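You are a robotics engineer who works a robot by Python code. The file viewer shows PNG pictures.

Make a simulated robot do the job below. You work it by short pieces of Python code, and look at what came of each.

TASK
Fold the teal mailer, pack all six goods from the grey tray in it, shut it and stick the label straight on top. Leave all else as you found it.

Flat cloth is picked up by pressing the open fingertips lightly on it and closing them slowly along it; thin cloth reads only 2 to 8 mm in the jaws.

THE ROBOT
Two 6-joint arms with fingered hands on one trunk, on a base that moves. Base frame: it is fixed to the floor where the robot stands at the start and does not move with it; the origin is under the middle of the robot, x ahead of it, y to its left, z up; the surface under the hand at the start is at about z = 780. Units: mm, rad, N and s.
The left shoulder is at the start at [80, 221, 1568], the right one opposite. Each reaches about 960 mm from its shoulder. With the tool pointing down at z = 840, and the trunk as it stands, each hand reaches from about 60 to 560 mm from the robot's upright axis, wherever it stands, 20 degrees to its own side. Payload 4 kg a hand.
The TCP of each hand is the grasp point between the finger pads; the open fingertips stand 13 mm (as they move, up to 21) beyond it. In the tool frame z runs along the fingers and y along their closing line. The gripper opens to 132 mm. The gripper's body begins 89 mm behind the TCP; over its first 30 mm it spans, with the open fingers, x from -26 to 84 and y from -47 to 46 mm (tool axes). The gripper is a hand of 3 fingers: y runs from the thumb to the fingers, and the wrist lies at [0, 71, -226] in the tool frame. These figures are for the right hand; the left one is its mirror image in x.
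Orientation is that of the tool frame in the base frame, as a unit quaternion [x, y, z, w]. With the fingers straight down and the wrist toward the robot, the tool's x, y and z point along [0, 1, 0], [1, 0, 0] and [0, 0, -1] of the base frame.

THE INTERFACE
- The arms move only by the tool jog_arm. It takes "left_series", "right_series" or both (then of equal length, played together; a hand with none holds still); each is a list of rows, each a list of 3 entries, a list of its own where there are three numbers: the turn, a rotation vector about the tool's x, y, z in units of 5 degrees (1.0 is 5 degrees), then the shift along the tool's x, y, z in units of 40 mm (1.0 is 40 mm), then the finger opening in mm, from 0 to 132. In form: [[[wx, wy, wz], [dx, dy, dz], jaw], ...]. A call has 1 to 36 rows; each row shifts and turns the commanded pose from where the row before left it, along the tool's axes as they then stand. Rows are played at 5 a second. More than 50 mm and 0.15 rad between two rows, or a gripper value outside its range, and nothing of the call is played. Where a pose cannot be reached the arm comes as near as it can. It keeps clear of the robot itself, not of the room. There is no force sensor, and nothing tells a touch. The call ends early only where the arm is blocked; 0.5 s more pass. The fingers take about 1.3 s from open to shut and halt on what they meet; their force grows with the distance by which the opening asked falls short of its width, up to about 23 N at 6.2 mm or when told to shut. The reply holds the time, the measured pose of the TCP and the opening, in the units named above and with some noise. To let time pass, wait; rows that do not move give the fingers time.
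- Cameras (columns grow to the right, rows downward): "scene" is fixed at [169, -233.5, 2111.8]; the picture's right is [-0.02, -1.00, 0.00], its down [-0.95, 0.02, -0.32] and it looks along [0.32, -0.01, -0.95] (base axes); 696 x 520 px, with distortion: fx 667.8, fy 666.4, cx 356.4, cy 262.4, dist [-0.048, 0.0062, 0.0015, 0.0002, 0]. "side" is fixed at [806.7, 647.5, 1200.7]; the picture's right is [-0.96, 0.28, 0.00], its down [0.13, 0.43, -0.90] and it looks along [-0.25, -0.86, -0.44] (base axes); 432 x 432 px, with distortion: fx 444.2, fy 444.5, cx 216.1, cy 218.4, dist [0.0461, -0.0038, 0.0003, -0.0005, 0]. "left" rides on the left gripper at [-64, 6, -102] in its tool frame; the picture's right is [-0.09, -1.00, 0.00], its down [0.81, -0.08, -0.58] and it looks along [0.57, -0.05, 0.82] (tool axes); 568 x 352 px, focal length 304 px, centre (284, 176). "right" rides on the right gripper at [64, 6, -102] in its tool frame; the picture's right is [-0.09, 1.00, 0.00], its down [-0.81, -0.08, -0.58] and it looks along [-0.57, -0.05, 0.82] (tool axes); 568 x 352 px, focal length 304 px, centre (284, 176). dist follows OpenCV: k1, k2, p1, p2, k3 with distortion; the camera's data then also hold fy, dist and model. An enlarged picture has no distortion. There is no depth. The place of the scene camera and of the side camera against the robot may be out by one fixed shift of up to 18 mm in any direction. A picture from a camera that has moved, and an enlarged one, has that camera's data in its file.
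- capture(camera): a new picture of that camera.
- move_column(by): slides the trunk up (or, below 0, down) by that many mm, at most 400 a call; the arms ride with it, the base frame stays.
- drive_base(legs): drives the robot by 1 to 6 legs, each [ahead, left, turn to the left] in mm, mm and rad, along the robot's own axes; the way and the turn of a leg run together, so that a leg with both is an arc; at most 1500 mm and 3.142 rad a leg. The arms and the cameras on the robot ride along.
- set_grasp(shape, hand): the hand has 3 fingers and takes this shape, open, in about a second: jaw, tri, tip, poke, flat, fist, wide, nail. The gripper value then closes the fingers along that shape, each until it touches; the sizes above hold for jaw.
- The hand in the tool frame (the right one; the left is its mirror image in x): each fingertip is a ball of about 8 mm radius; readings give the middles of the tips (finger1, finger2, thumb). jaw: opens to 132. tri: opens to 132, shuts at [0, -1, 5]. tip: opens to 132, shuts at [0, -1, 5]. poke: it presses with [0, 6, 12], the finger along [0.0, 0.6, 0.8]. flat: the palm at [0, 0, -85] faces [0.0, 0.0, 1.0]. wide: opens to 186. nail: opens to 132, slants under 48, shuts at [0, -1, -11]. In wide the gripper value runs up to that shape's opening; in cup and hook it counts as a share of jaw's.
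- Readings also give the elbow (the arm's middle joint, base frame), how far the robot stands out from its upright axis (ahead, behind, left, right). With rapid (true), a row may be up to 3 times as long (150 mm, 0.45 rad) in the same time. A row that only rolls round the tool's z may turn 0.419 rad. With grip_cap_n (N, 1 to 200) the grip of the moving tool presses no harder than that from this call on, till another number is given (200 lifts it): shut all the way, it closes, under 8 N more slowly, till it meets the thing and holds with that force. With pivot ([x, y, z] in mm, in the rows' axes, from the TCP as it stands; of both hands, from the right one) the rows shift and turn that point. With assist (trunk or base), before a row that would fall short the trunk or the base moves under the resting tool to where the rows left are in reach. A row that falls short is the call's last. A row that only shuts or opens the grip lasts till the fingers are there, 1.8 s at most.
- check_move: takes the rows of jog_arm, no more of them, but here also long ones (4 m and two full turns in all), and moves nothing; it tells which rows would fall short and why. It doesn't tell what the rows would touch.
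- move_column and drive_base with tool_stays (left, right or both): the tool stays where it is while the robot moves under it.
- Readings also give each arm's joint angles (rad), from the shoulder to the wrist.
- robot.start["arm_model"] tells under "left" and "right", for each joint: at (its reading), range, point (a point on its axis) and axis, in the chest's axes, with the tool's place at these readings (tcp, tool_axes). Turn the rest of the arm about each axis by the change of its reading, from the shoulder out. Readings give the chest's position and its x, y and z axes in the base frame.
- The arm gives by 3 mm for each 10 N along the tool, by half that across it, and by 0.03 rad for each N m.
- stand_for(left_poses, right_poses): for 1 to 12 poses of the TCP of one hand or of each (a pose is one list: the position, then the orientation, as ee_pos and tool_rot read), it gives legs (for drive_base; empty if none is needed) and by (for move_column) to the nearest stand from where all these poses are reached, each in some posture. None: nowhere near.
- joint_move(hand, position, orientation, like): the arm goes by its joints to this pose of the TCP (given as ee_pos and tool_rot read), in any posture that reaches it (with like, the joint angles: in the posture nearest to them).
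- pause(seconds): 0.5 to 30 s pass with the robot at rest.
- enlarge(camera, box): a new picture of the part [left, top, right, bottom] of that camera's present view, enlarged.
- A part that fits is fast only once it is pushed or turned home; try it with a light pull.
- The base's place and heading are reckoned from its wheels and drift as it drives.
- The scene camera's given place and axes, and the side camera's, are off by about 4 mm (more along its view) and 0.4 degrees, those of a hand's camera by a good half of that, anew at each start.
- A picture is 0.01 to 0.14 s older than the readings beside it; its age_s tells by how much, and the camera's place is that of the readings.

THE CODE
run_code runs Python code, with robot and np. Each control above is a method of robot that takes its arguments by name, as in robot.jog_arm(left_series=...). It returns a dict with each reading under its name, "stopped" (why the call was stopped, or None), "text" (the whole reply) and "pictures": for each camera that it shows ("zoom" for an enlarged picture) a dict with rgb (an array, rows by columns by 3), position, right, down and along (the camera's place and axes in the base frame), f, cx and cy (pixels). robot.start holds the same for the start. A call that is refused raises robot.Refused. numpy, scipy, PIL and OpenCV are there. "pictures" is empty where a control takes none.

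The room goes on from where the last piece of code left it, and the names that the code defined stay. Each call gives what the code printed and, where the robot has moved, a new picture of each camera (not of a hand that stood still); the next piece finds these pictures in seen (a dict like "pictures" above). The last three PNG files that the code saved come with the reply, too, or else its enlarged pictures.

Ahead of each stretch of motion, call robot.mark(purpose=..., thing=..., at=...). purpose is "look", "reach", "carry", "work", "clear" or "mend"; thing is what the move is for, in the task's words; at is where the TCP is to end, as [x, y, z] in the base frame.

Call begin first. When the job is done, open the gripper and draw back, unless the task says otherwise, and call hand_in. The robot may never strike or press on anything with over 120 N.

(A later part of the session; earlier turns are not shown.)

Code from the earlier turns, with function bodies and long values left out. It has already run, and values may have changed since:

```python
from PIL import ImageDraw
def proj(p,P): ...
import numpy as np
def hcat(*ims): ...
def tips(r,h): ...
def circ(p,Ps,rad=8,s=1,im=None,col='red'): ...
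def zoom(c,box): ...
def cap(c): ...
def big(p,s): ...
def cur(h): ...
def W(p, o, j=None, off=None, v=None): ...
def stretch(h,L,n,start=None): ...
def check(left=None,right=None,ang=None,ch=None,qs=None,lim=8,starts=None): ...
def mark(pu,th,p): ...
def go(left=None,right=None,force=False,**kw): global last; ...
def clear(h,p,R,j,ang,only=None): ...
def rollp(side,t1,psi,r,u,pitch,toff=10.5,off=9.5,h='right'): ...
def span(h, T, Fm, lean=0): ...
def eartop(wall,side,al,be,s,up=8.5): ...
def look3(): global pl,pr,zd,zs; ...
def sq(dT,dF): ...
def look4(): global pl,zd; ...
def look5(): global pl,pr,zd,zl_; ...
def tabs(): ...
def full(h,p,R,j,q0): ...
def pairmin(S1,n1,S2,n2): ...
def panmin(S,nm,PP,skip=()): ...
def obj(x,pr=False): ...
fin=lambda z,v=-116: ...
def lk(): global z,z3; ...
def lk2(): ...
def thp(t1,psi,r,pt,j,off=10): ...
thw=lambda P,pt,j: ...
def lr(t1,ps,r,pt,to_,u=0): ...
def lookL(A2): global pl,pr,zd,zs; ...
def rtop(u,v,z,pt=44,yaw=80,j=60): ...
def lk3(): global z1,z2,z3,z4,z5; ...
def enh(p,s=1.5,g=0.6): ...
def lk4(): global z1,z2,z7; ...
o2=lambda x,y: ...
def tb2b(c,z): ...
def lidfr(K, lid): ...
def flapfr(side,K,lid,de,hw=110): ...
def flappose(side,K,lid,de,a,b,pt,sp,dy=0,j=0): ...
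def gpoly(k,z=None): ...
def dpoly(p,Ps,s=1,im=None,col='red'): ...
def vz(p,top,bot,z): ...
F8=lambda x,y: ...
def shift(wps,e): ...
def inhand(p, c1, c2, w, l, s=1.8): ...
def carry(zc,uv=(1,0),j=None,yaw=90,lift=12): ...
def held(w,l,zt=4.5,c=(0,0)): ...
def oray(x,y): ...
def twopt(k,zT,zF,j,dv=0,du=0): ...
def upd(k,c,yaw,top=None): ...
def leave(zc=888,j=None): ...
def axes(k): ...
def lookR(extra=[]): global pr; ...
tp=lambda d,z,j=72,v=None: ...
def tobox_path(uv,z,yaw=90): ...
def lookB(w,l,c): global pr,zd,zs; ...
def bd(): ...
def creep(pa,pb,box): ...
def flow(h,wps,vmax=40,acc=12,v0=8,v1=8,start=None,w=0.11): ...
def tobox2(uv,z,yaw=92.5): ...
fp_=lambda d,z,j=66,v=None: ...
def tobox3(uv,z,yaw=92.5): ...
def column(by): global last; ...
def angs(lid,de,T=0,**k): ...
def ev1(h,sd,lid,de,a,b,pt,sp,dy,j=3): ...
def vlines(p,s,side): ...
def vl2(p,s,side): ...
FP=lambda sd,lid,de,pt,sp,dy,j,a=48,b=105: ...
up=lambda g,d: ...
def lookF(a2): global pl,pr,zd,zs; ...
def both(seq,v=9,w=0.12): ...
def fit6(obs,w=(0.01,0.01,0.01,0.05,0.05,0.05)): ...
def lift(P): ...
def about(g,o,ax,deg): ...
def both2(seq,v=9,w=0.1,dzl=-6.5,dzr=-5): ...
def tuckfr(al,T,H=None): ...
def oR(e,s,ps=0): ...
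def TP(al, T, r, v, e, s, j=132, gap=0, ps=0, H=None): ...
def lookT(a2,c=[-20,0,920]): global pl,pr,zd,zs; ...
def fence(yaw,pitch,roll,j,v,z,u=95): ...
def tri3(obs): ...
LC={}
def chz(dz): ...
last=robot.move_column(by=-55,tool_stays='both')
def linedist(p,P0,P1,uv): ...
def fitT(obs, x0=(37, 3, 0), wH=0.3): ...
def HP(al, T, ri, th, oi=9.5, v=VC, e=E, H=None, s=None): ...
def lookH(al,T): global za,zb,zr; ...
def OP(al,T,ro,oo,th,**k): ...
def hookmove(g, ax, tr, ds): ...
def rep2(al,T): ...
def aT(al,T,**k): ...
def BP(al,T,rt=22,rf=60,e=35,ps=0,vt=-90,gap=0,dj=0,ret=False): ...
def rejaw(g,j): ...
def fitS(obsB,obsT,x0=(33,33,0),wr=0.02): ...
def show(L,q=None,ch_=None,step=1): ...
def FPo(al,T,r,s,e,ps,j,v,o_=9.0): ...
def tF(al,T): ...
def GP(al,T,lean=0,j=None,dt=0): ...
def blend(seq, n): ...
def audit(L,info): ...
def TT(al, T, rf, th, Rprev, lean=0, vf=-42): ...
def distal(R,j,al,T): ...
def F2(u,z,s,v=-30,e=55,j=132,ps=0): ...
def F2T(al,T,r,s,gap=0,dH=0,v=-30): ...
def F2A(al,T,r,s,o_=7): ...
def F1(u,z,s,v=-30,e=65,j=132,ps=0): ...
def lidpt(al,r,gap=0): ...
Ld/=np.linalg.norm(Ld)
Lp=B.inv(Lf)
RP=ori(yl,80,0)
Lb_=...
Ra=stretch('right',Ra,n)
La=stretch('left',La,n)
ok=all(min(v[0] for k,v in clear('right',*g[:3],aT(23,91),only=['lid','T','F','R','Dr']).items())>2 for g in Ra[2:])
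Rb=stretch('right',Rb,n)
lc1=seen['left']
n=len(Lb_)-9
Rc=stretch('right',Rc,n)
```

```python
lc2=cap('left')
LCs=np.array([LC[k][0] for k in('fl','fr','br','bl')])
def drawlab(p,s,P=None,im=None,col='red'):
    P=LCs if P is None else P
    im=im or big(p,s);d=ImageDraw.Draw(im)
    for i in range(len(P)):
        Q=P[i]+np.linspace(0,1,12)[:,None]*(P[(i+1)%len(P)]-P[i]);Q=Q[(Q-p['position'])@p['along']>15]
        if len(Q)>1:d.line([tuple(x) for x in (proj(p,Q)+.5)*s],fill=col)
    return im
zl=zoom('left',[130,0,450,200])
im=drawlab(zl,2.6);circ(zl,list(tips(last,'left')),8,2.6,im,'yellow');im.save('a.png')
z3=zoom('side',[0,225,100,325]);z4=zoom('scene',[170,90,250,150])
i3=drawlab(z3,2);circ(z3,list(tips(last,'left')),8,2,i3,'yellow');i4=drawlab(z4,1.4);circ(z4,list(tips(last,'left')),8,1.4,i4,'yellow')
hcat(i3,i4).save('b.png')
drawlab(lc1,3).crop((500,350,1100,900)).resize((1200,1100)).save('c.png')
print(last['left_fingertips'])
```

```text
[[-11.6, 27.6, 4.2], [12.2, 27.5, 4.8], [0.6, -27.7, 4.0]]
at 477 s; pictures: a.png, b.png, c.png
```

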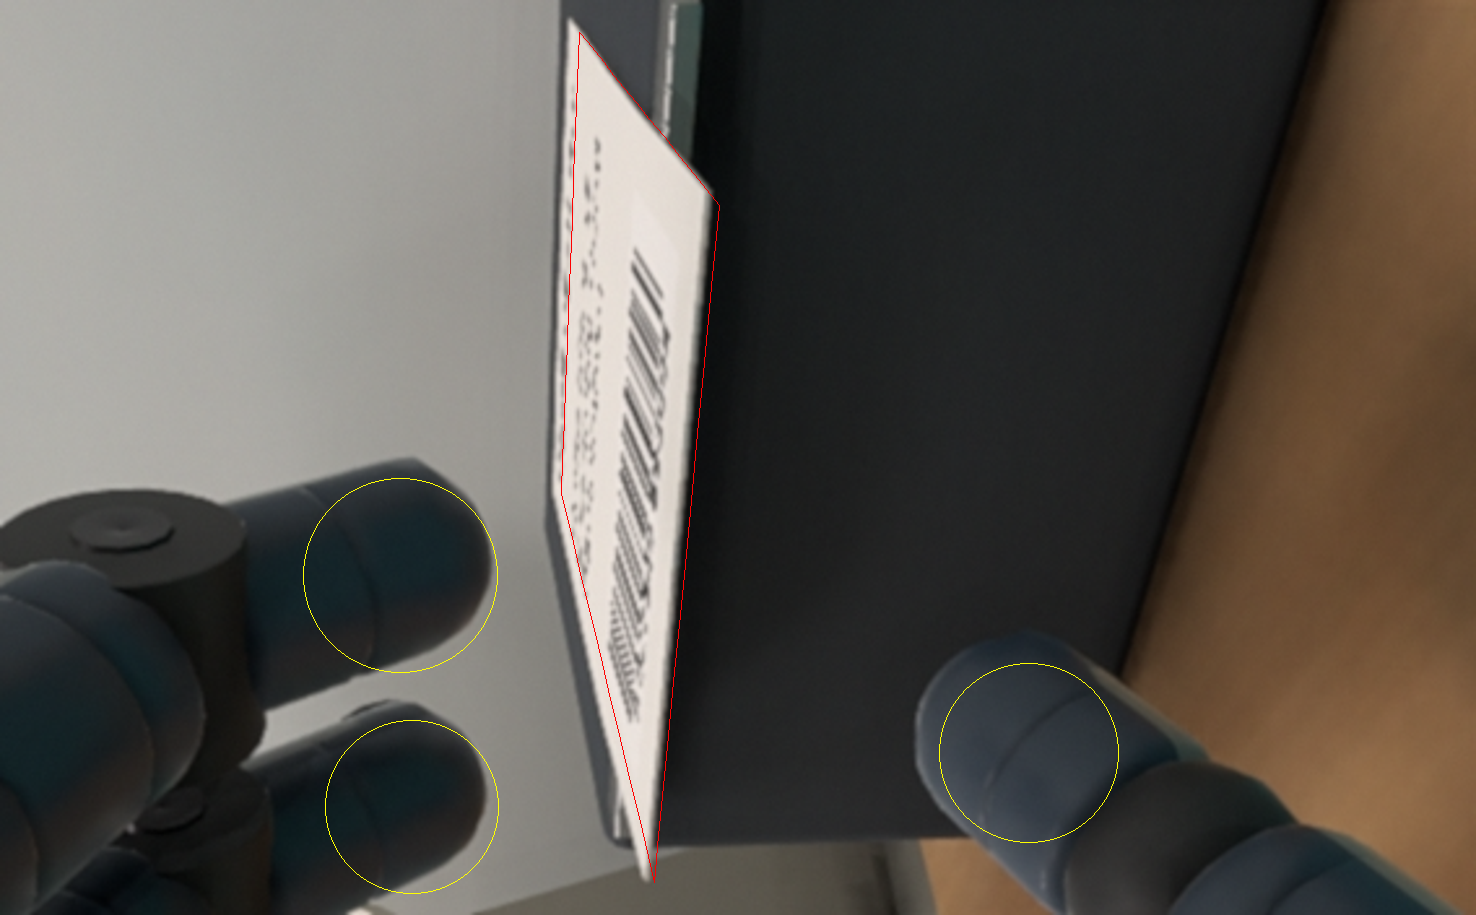

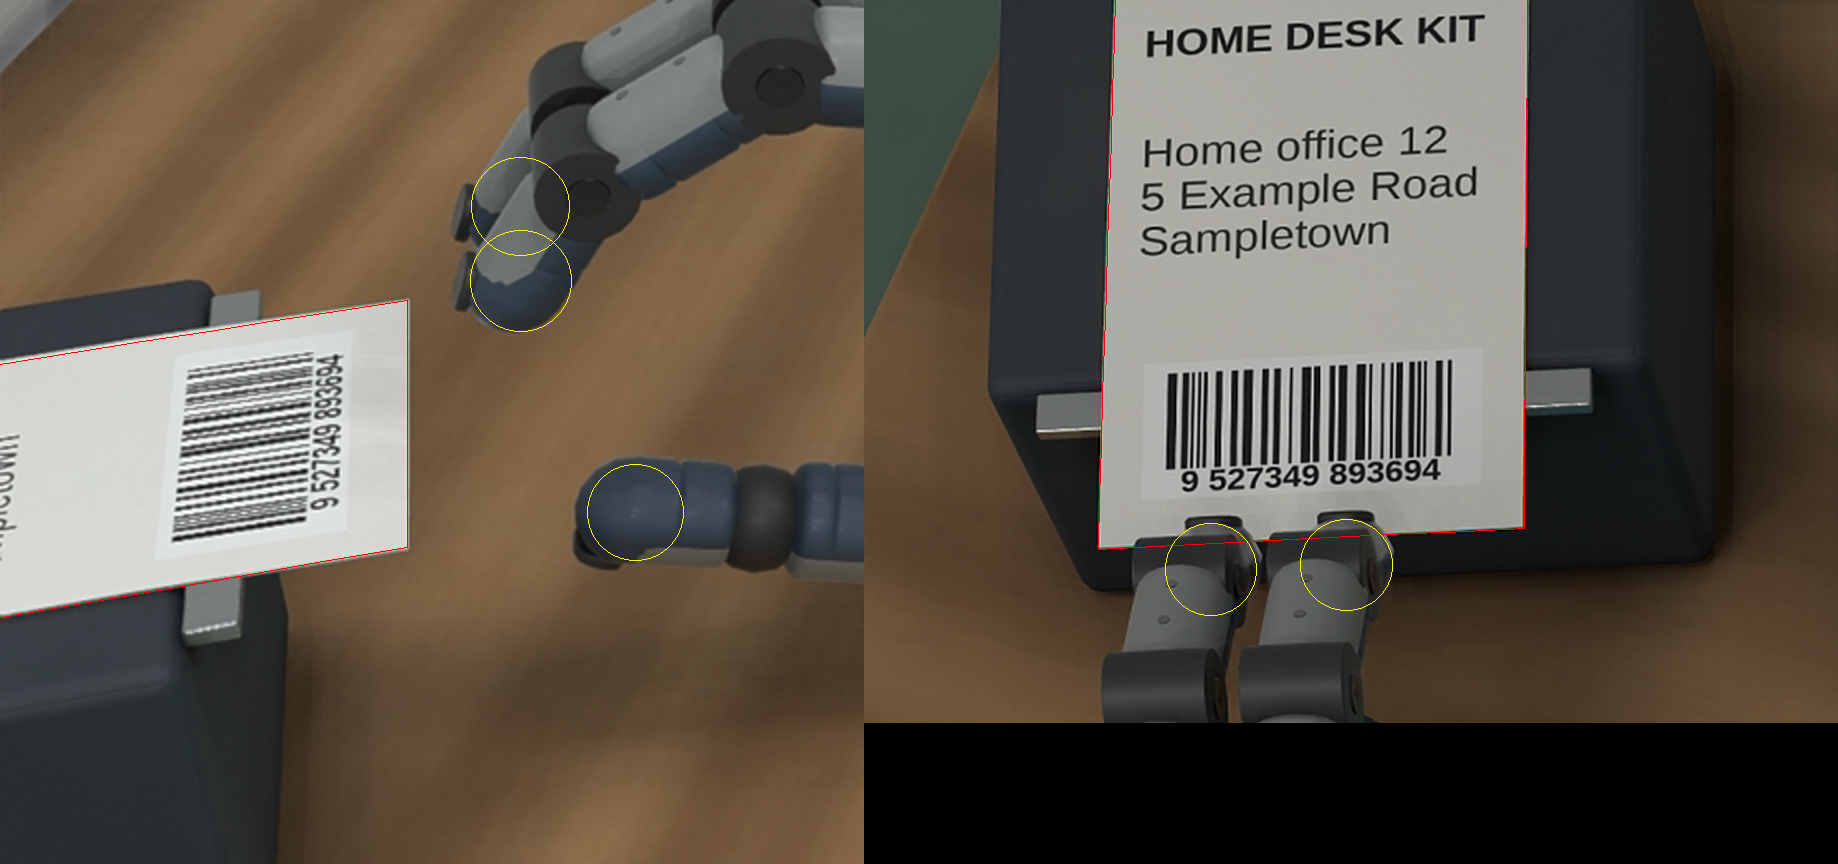

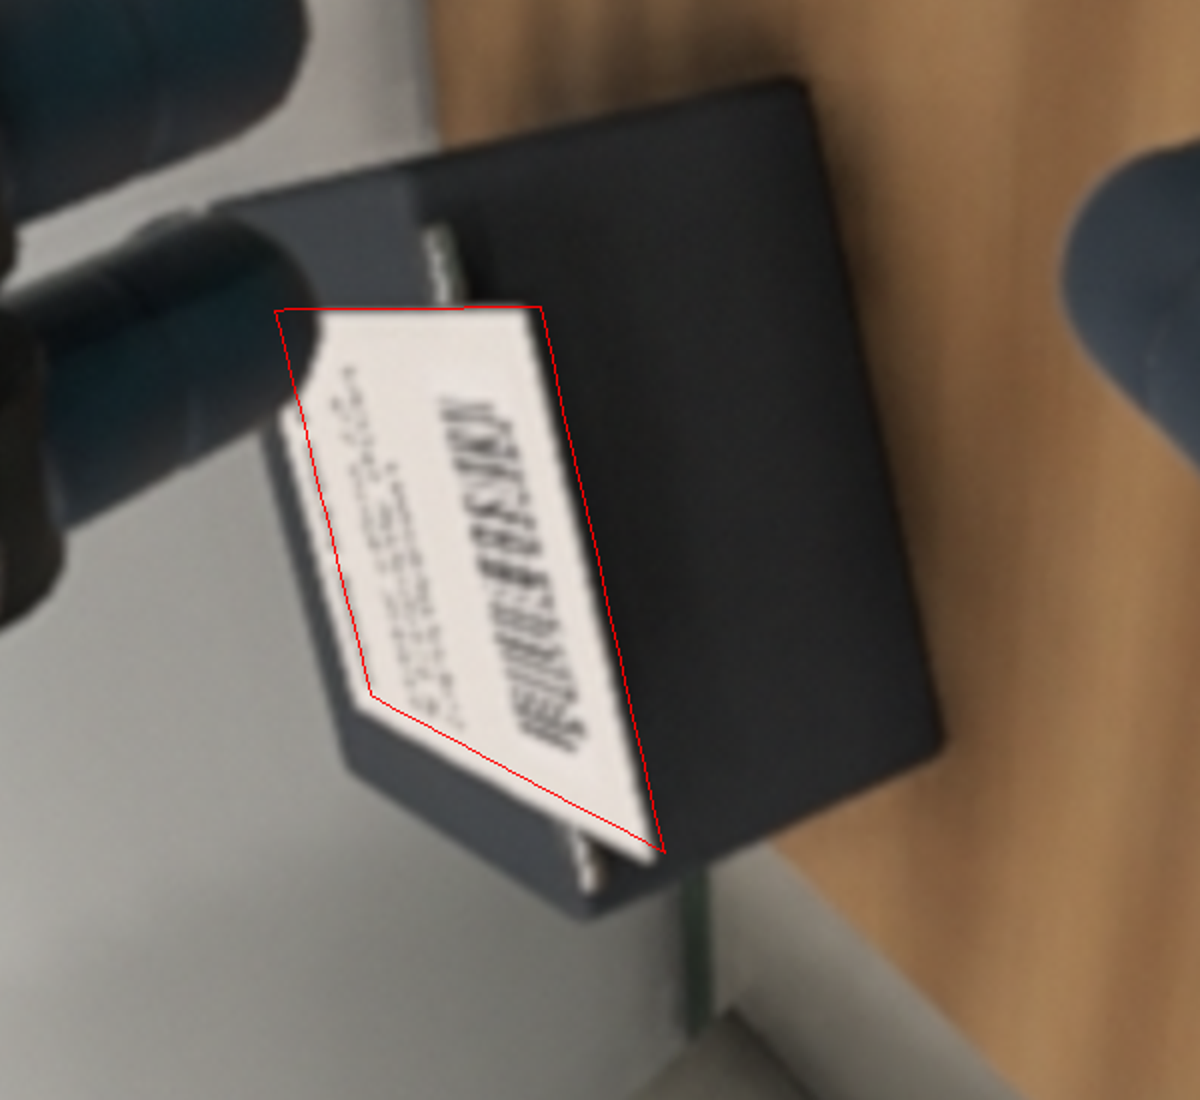

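```python
OL=np.array([1.5,1.8,0.3])
G0=Lp+13*Ld;G0[2]=855.6
Lg=flow('left',[W(G0-14*Ld+OL,RP,24,[0,0,4.5]),W(G0+OL,RP,12,[0,0,4.5])],vmax=10,acc=3,v0=6,v1=3)
Ru=flow('right',[F1(-53,878,0.5,-31),F1(-42,898,0,-42)],vmax=9,acc=2,v0=3,v1=6)
n=max(len(Lg),len(Ru));Lg=stretch('left',Lg,n);Ru=stretch('right',Ru,n)
check(Lg,Ru,ang=aT(0,85),lim=12)
mark('reach','label',Lg[-1][0])
go(Lg,Ru)
zl=zoom('left',[130,20,450,220])
im=drawlab(zl,2.2);circ(zl,list(tips(last,'left')),8,2.2,im,'yellow');im.save('c.png')
lookH(0,85)
```

```text
rows 6 margins {'left': (np.float64(0.87), 'j4', 5), 'right': (np.float64(0.43), 'j6', 5)} max dq {'left': np.float64(0.04), 'right': np.float64(0.02)}
   right/f1tip/lid (0.4, 0); right/f1d/lid (8.6, 0); right/f2tip/lid (0.6, 0); right/f2d/lid (8.8, 0); right/f1tip/T (8.8, 0); hands ((180.0), 'wrist', 'f2tip', 0)
left p [300.7 250.5 857.2] err [-0.1 -0.7  0.5] rot err [-0.1  0.1  0. ] w 13.8 tips [[310.2, 240.3, 867.3], [302.4, 263.6, 867.7], [301.1, 250.6, 845.7]]
right p [ -30.1 -109.8  871.4] err [ 0.9 -0.6  0.1] rot err [ 0.1 -0.3 -0.1] w 131.6 tips [[-42.4, -40.8, 898.7], [-17.5, -40.5, 898.6], [-29.8, -175.3, 835.7]]
t 478.5 stopped None chest z 1513.8
r,o -42.0 -24.3
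r,o -44.0 -49.1
at 478 s; pictures: scene, right, left, side, c.png, a.png, b.png
```

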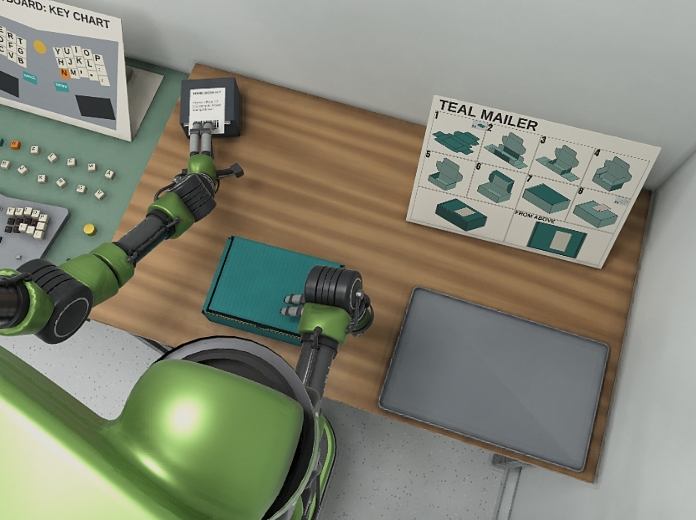

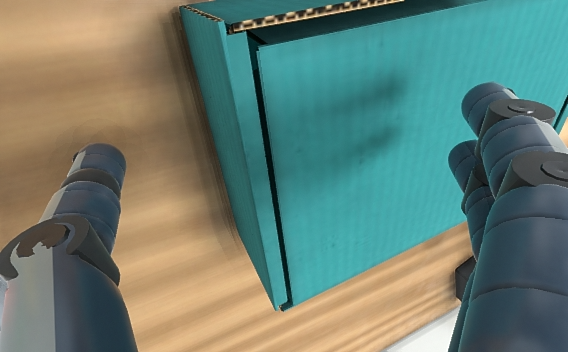

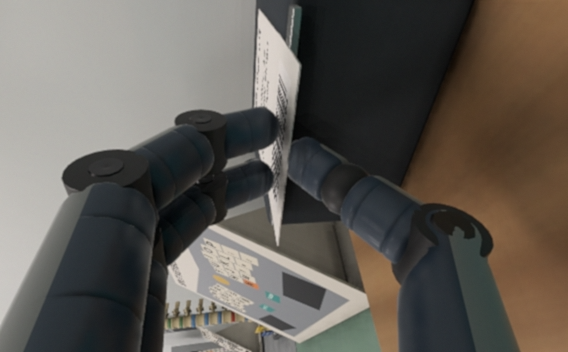

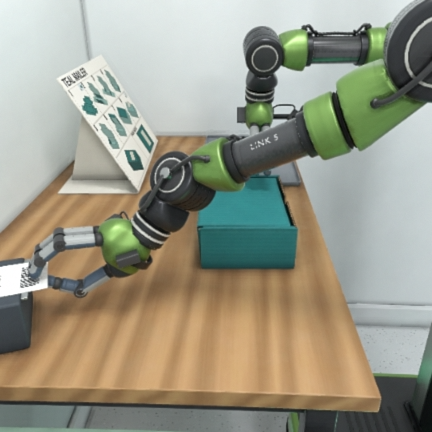

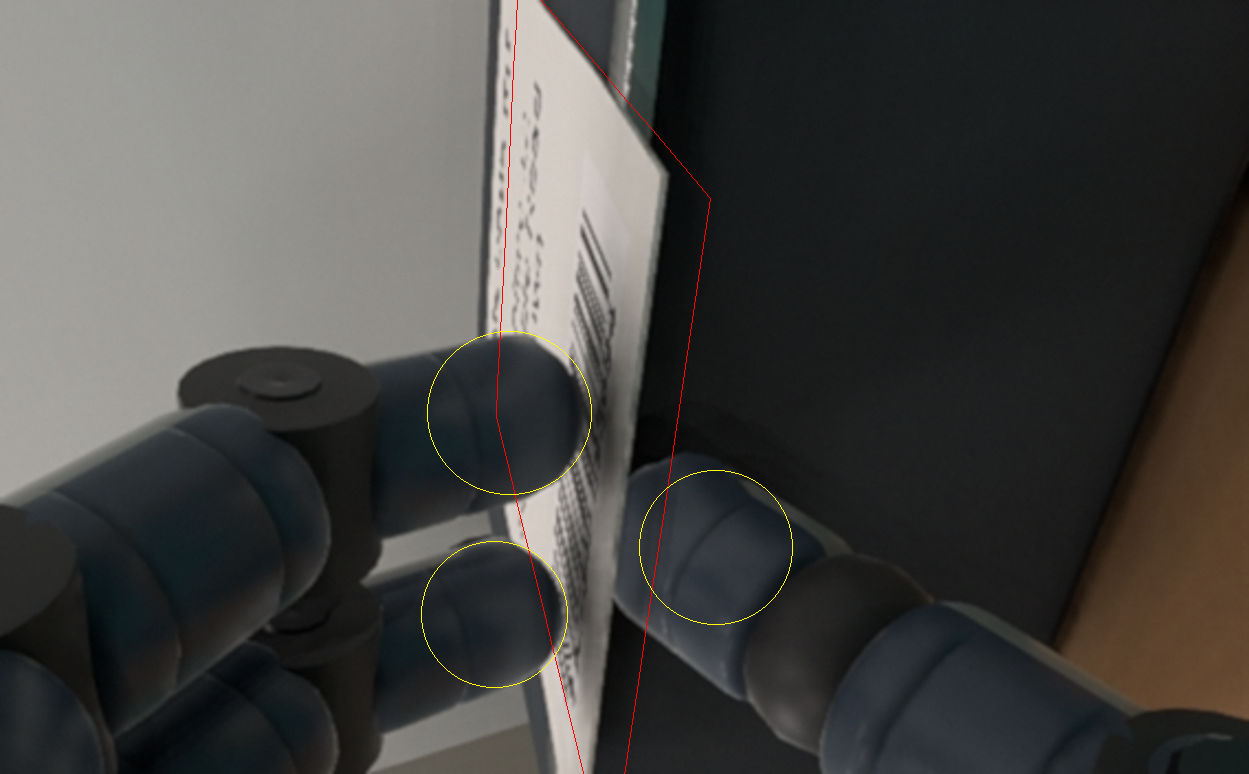

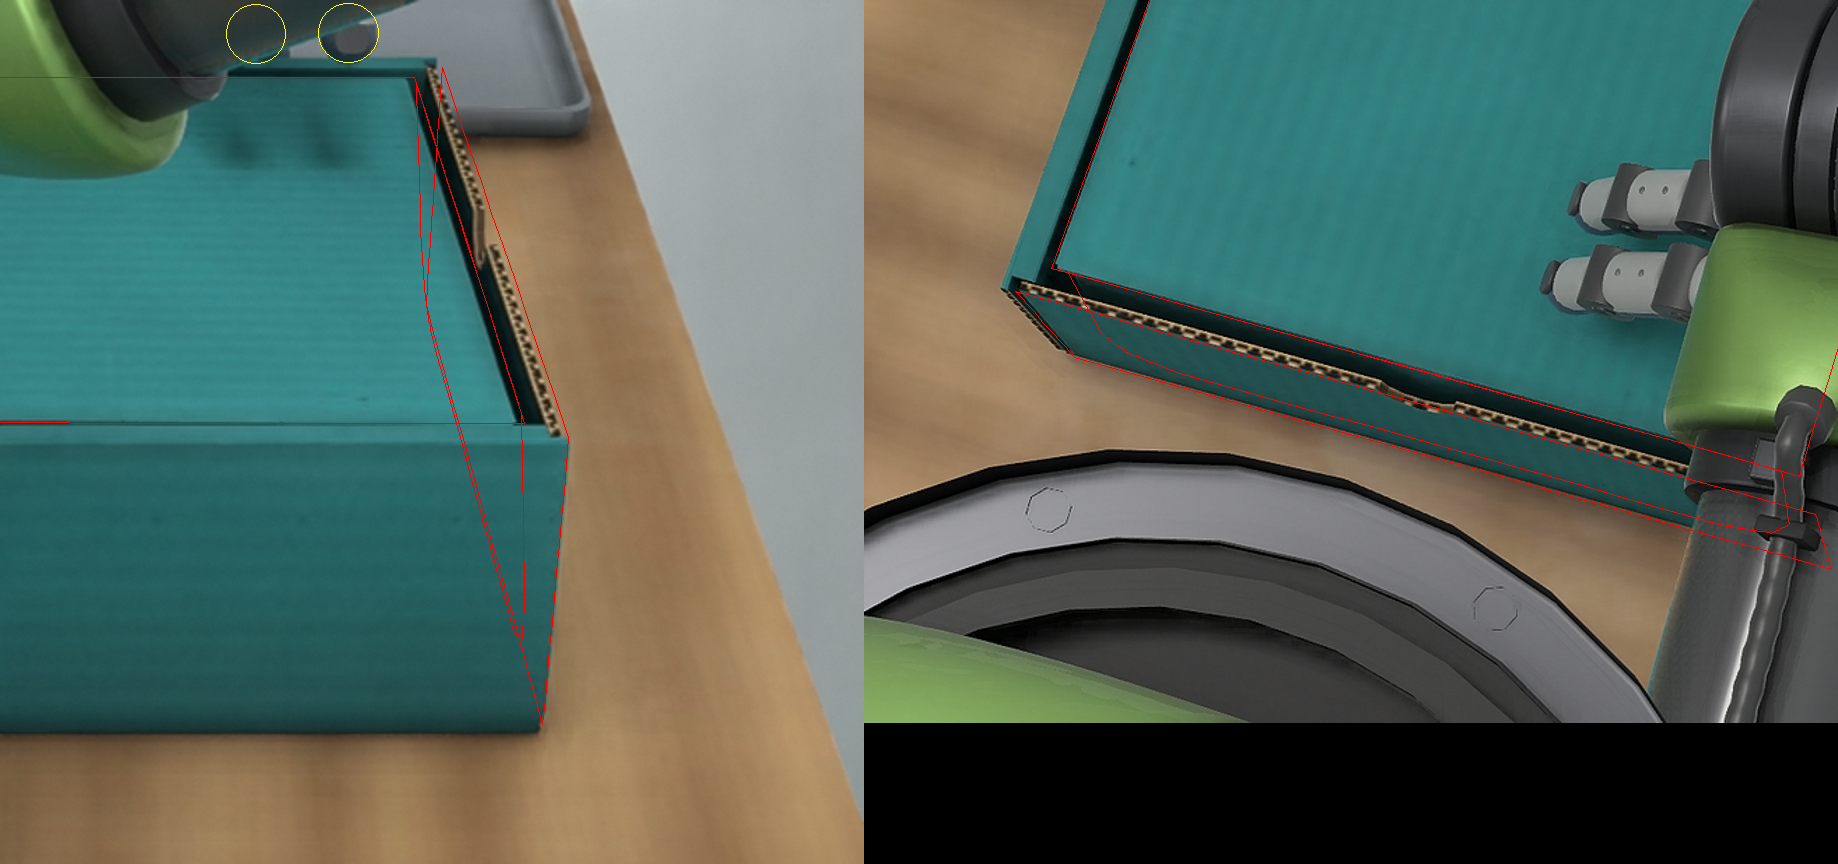

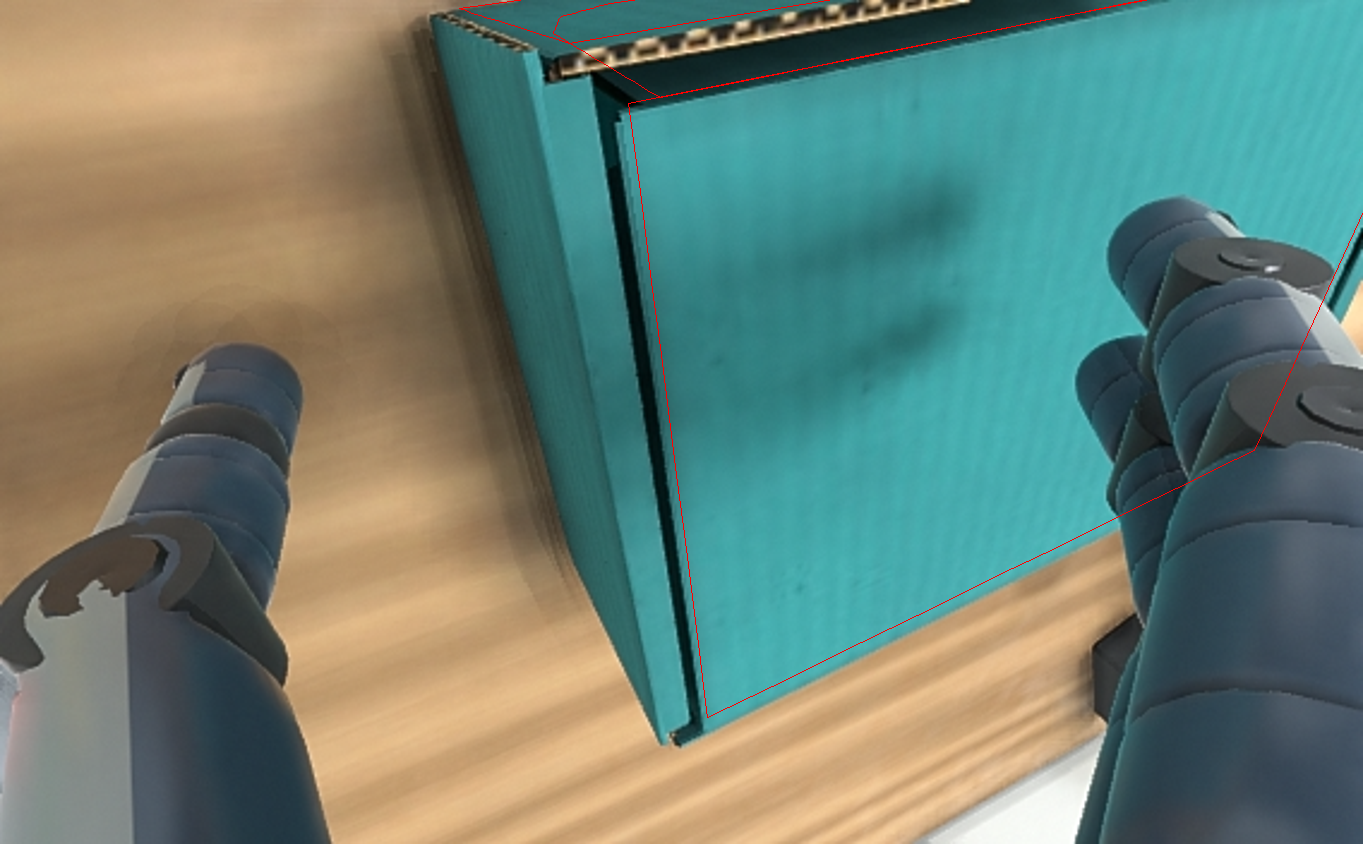

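```python
z3=zoom('side',[0,235,80,315]);z4=zoom('scene',[170,80,260,148])
i3=drawlab(z3,2);circ(z3,list(tips(last,'left')),8,2,i3,'yellow');i4=drawlab(z4,1.4);circ(z4,list(tips(last,'left')),8,1.4,i4,'yellow')
hcat(i3,i4).save('b.png')
lc3=cap('left');drawlab(lc3,3).save('a.png')
print(last['left_fingertips'],last['left_width'])
```

```text
[[-12.7, 10.9, 3.8], [11.8, 11.4, 3.9], [0.0, -11.3, 2.4]] 13.8
at 478 s; pictures: b.png, a.png
```

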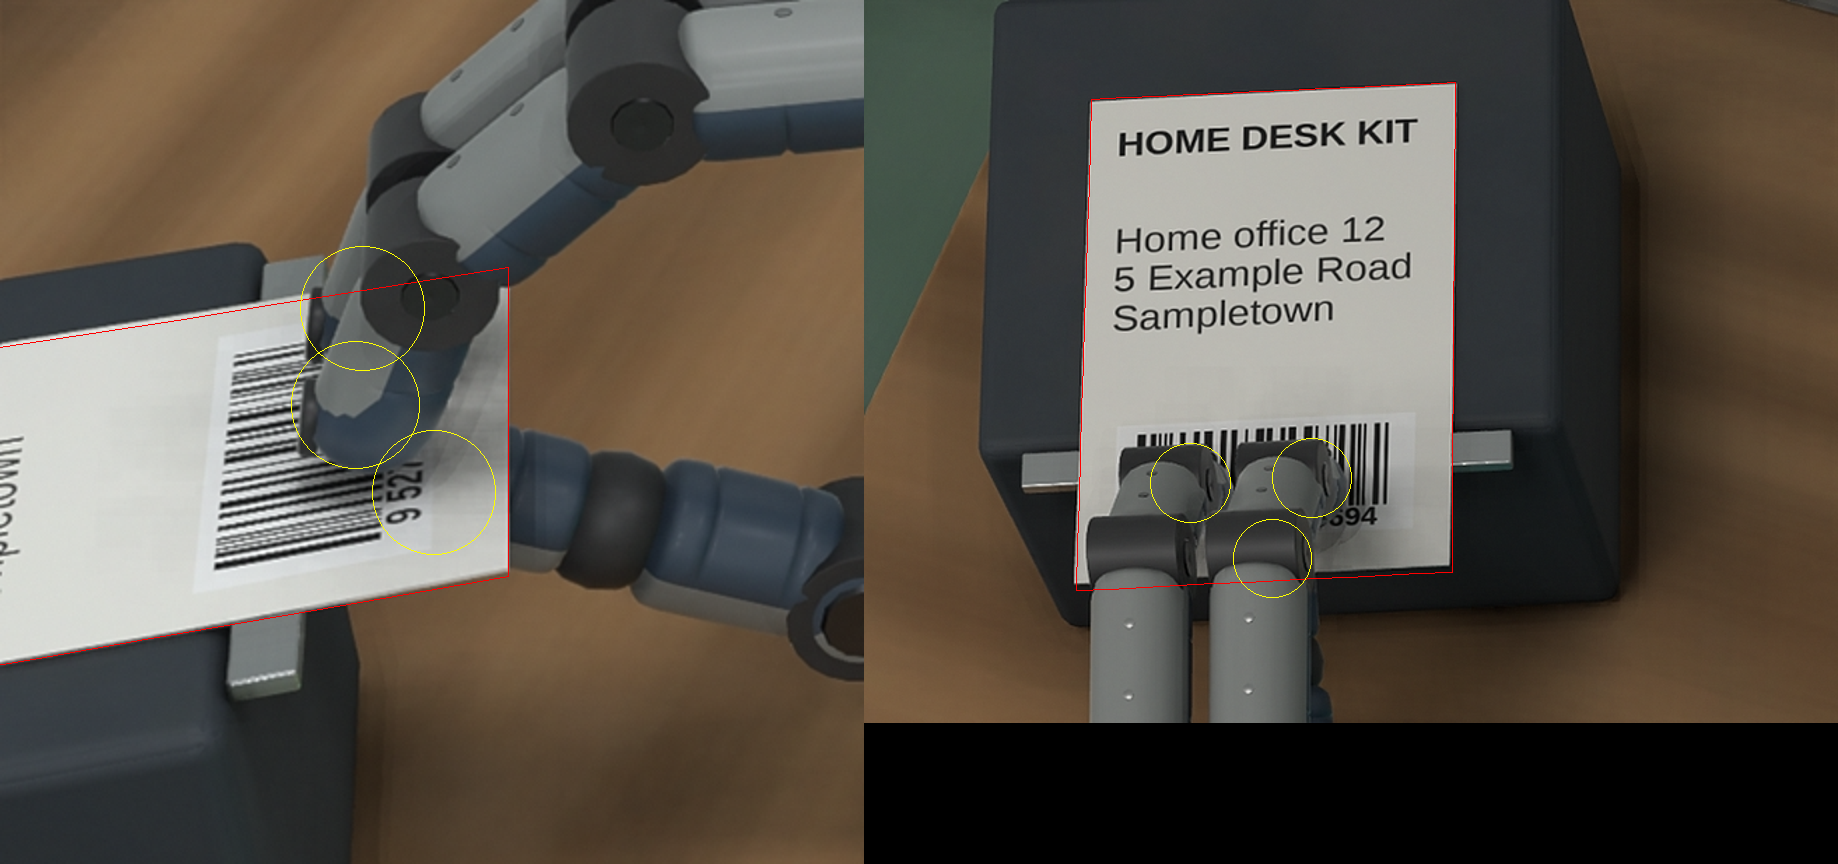

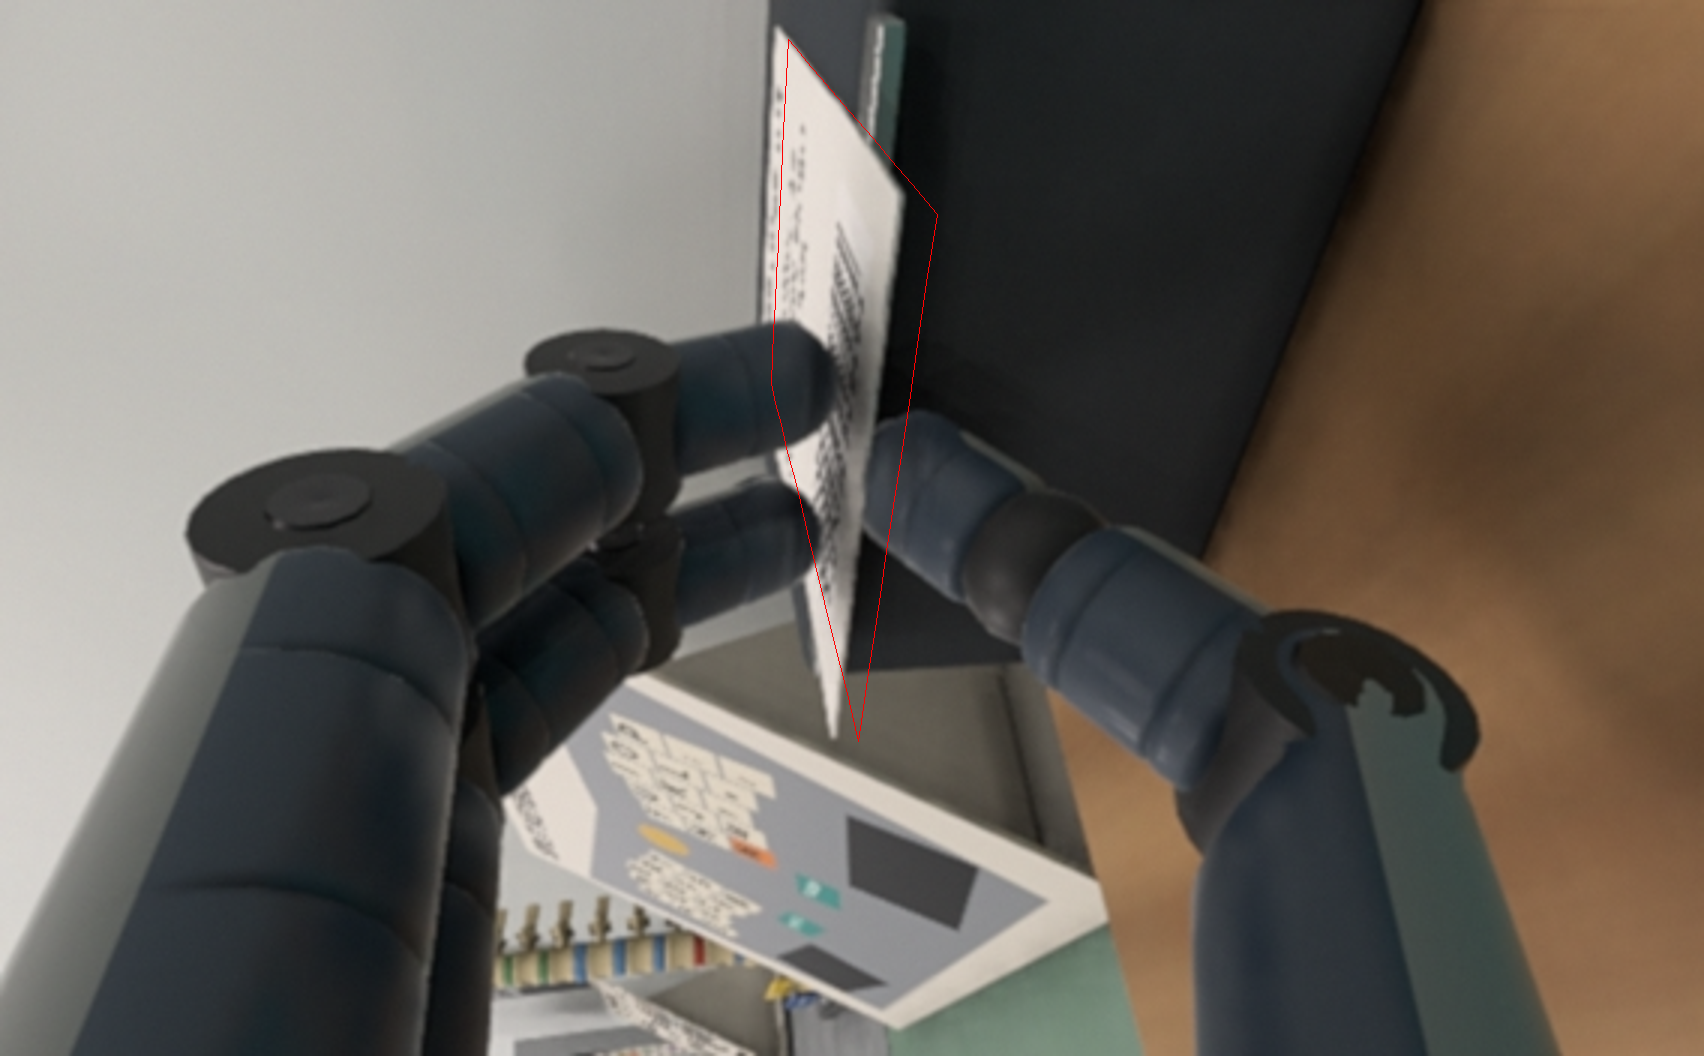

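```python
p,R,j=cur('left')
mark('reach','label',p)
go([(p,R,0.)],None,grip_cap_n=6)
print(last['left_fingertips'])
def lookL():
    global z3,z4,lc3
    z3=zoom('side',[0,225,100,325]);z4=zoom('scene',[165,80,265,155])
    i3=drawlab(z3,2);circ(z3,list(tips(last,'left')),8,2,i3,'yellow');i4=drawlab(z4,1.4)
    hcat(i3,i4).save('b.png');lc3=cap('left');drawlab(lc3,2.6).save('a.png')
lookL()
```

```text
left p [301.3 250.4 857.5] err [ 0.5 -0.8  0.8] rot err [-0.1  0.1  0. ] w 0.2 tips [[310.2, 241.6, 863.0], [303.1, 264.6, 863.6], [303.0, 251.0, 850.2]]
right p [ -30.  -109.8  871.2] err [ 1.  -0.6 -0.1] rot err [ 0.1 -0.3 -0.1] w 131.6 tips [[-42.3, -40.8, 898.5], [-17.4, -40.5, 898.4], [-29.7, -175.2, 835.5]]
t 479.7 stopped None chest z 1513.8
[[-11.2, 6.4, 4.5], [12.9, 7.1, 5.2], [0.1, -6.9, 3.1]]
at 480 s; pictures: scene, left, side, b.png, a.png
```

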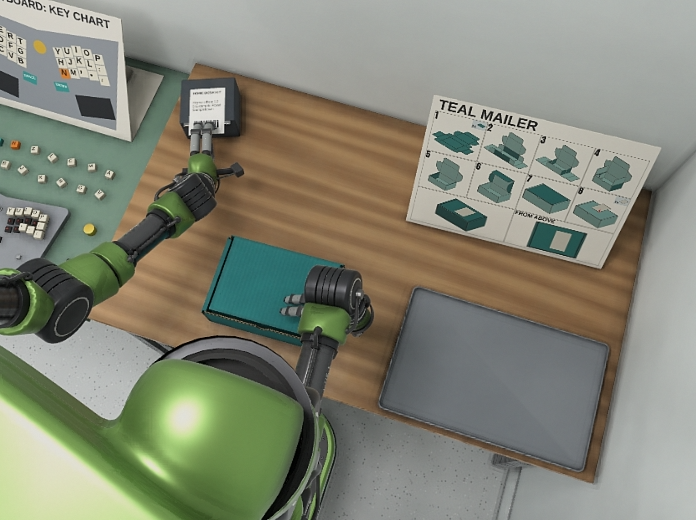

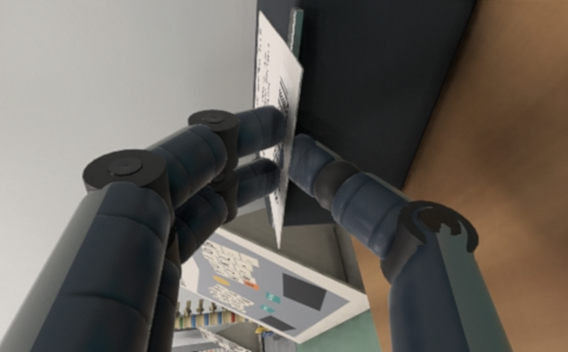

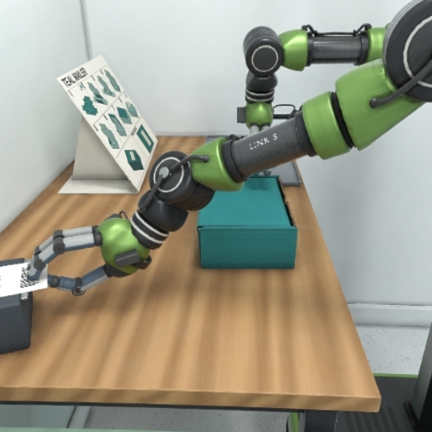

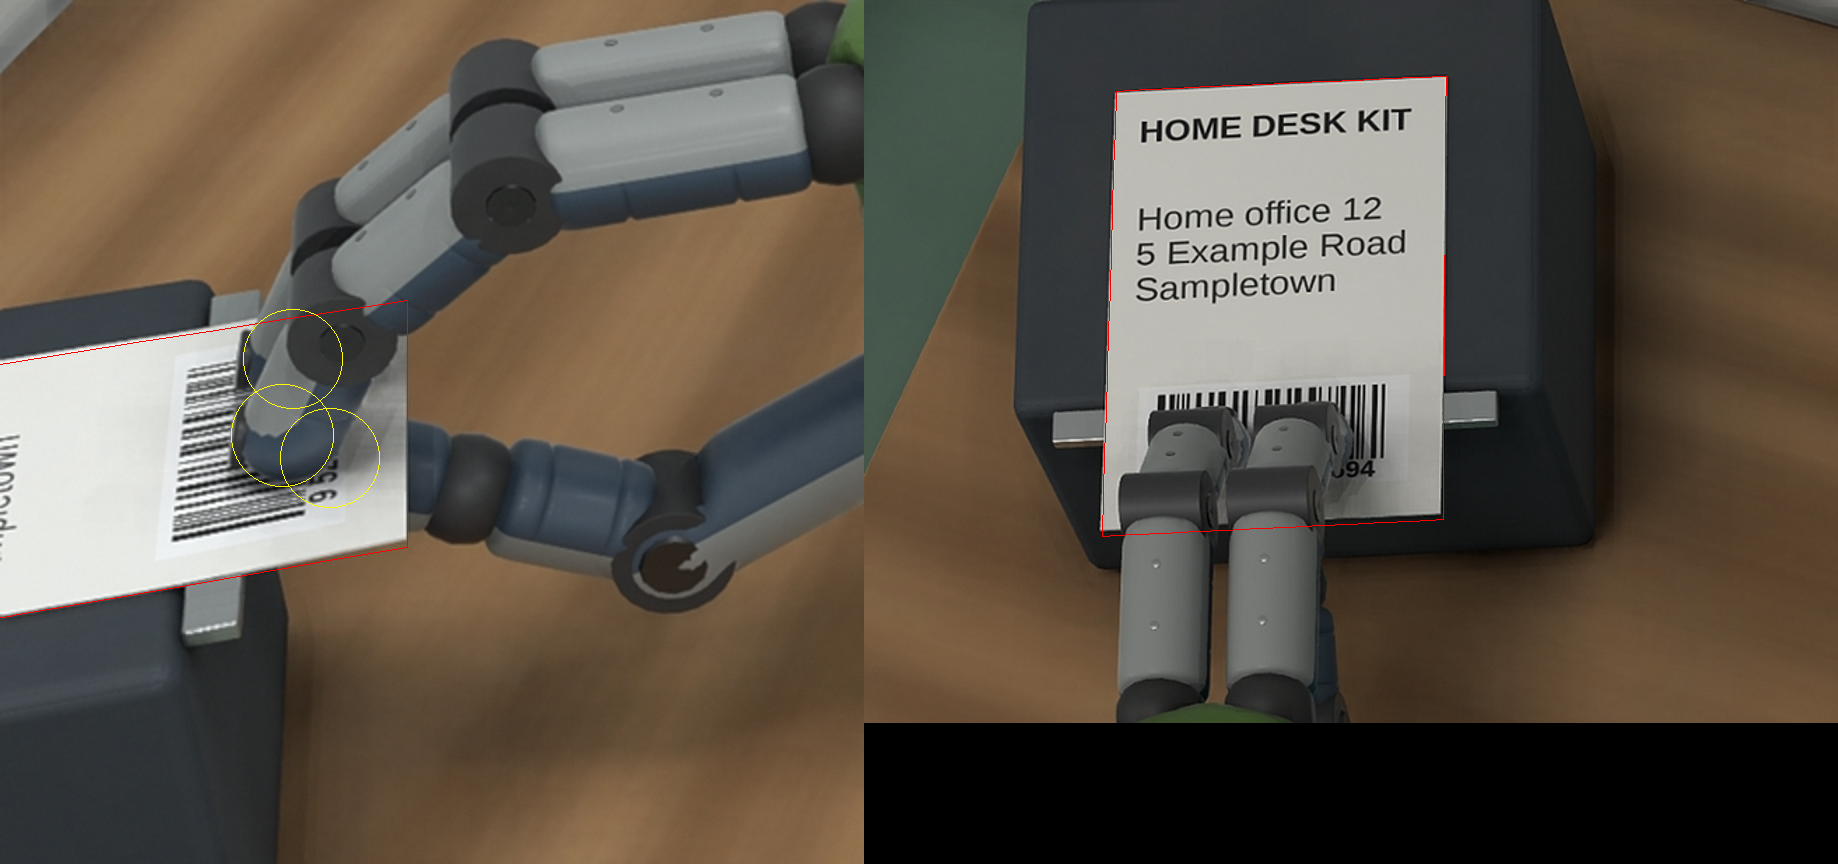

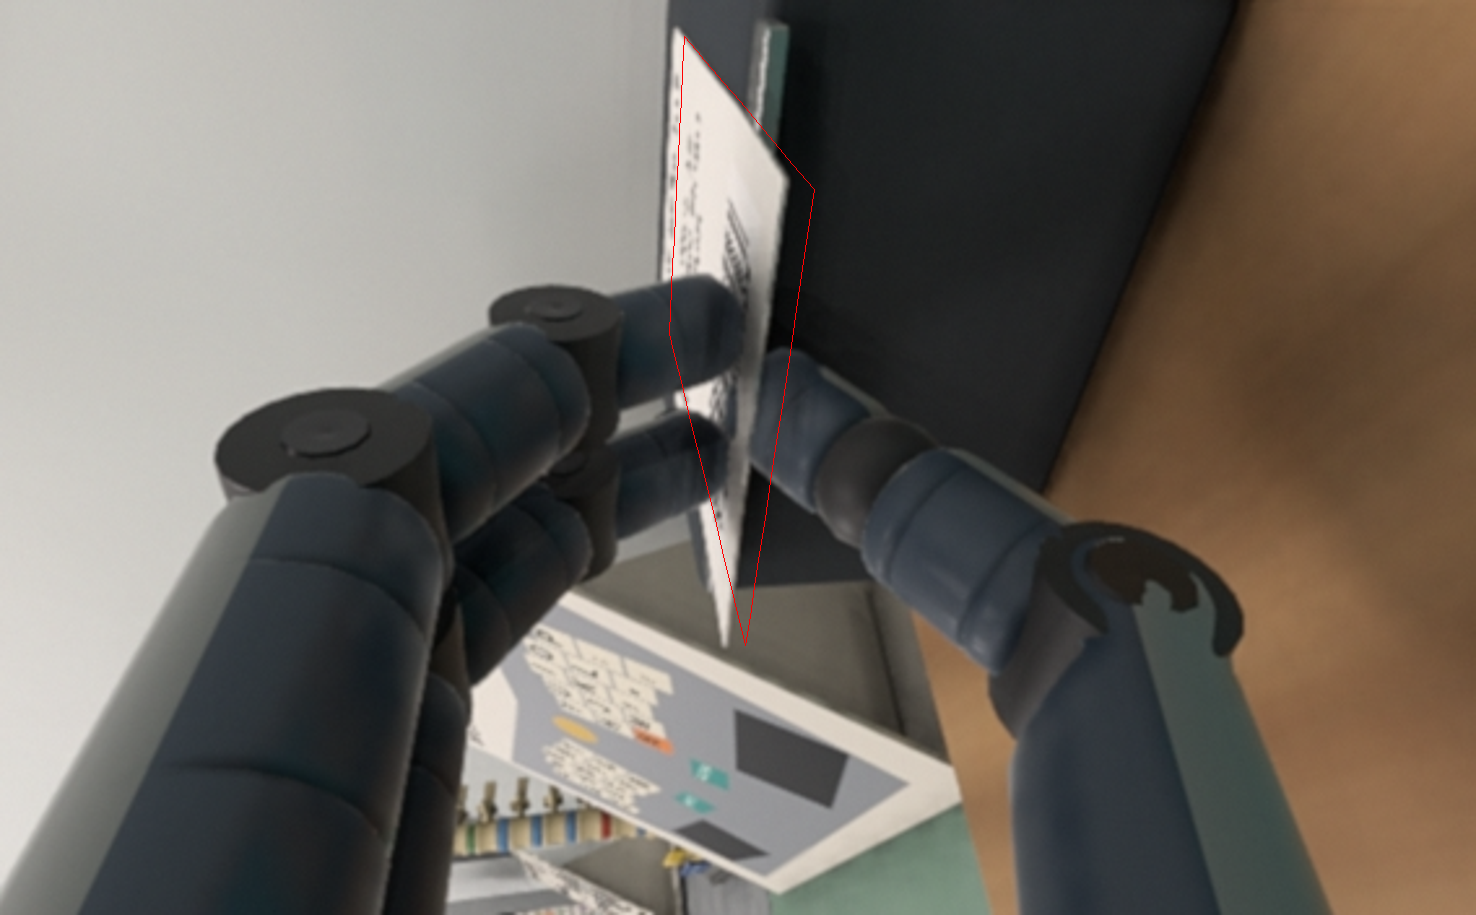

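```python
p,R,j=cur('left')
Lu=flow('left',[(p+[0,0,10]-2*Ld,R,0),(p+[0,0,38]-20*Ld,R,0)],vmax=10,acc=2,v0=2,v1=7)
mark('carry','label',Lu[-1][0])
go(Lu,None)
print(last['left_fingertips'])
z3=zoom('side',[0,195,130,325]);z4=zoom('scene',[155,75,275,165])
i3=drawlab(z3,2);circ(z3,list(tips(last,'left')),8,2,i3,'yellow');i4=drawlab(z4,1.4)
hcat(i3,i4).save('b.png');lc3=cap('left');drawlab(lc3,2.6).save('a.png')
```

```text
left p [282.2 244.  893.8] err [ 0.3 -0.7 -0.9] rot err [-0.1  0.1  0. ] w 0.2 tips [[291.1, 235.2, 899.3], [284.0, 258.3, 899.9], [285.6, 244.7, 885.4]]
right p [ -29.9 -109.8  871.2] err [ 1.1 -0.6 -0.1] rot err [ 0.1 -0.3 -0.1] w 131.6 tips [[-42.2, -40.7, 898.5], [-17.3, -40.4, 898.4], [-29.6, -175.2, 835.5]]
t 481.9 stopped None chest z 1513.8
[[-11.2, 6.4, 4.5], [12.9, 7.1, 5.2], [-0.4, -7.7, 4.9]]
at 482 s; pictures: scene, left, side, b.png, a.png
```

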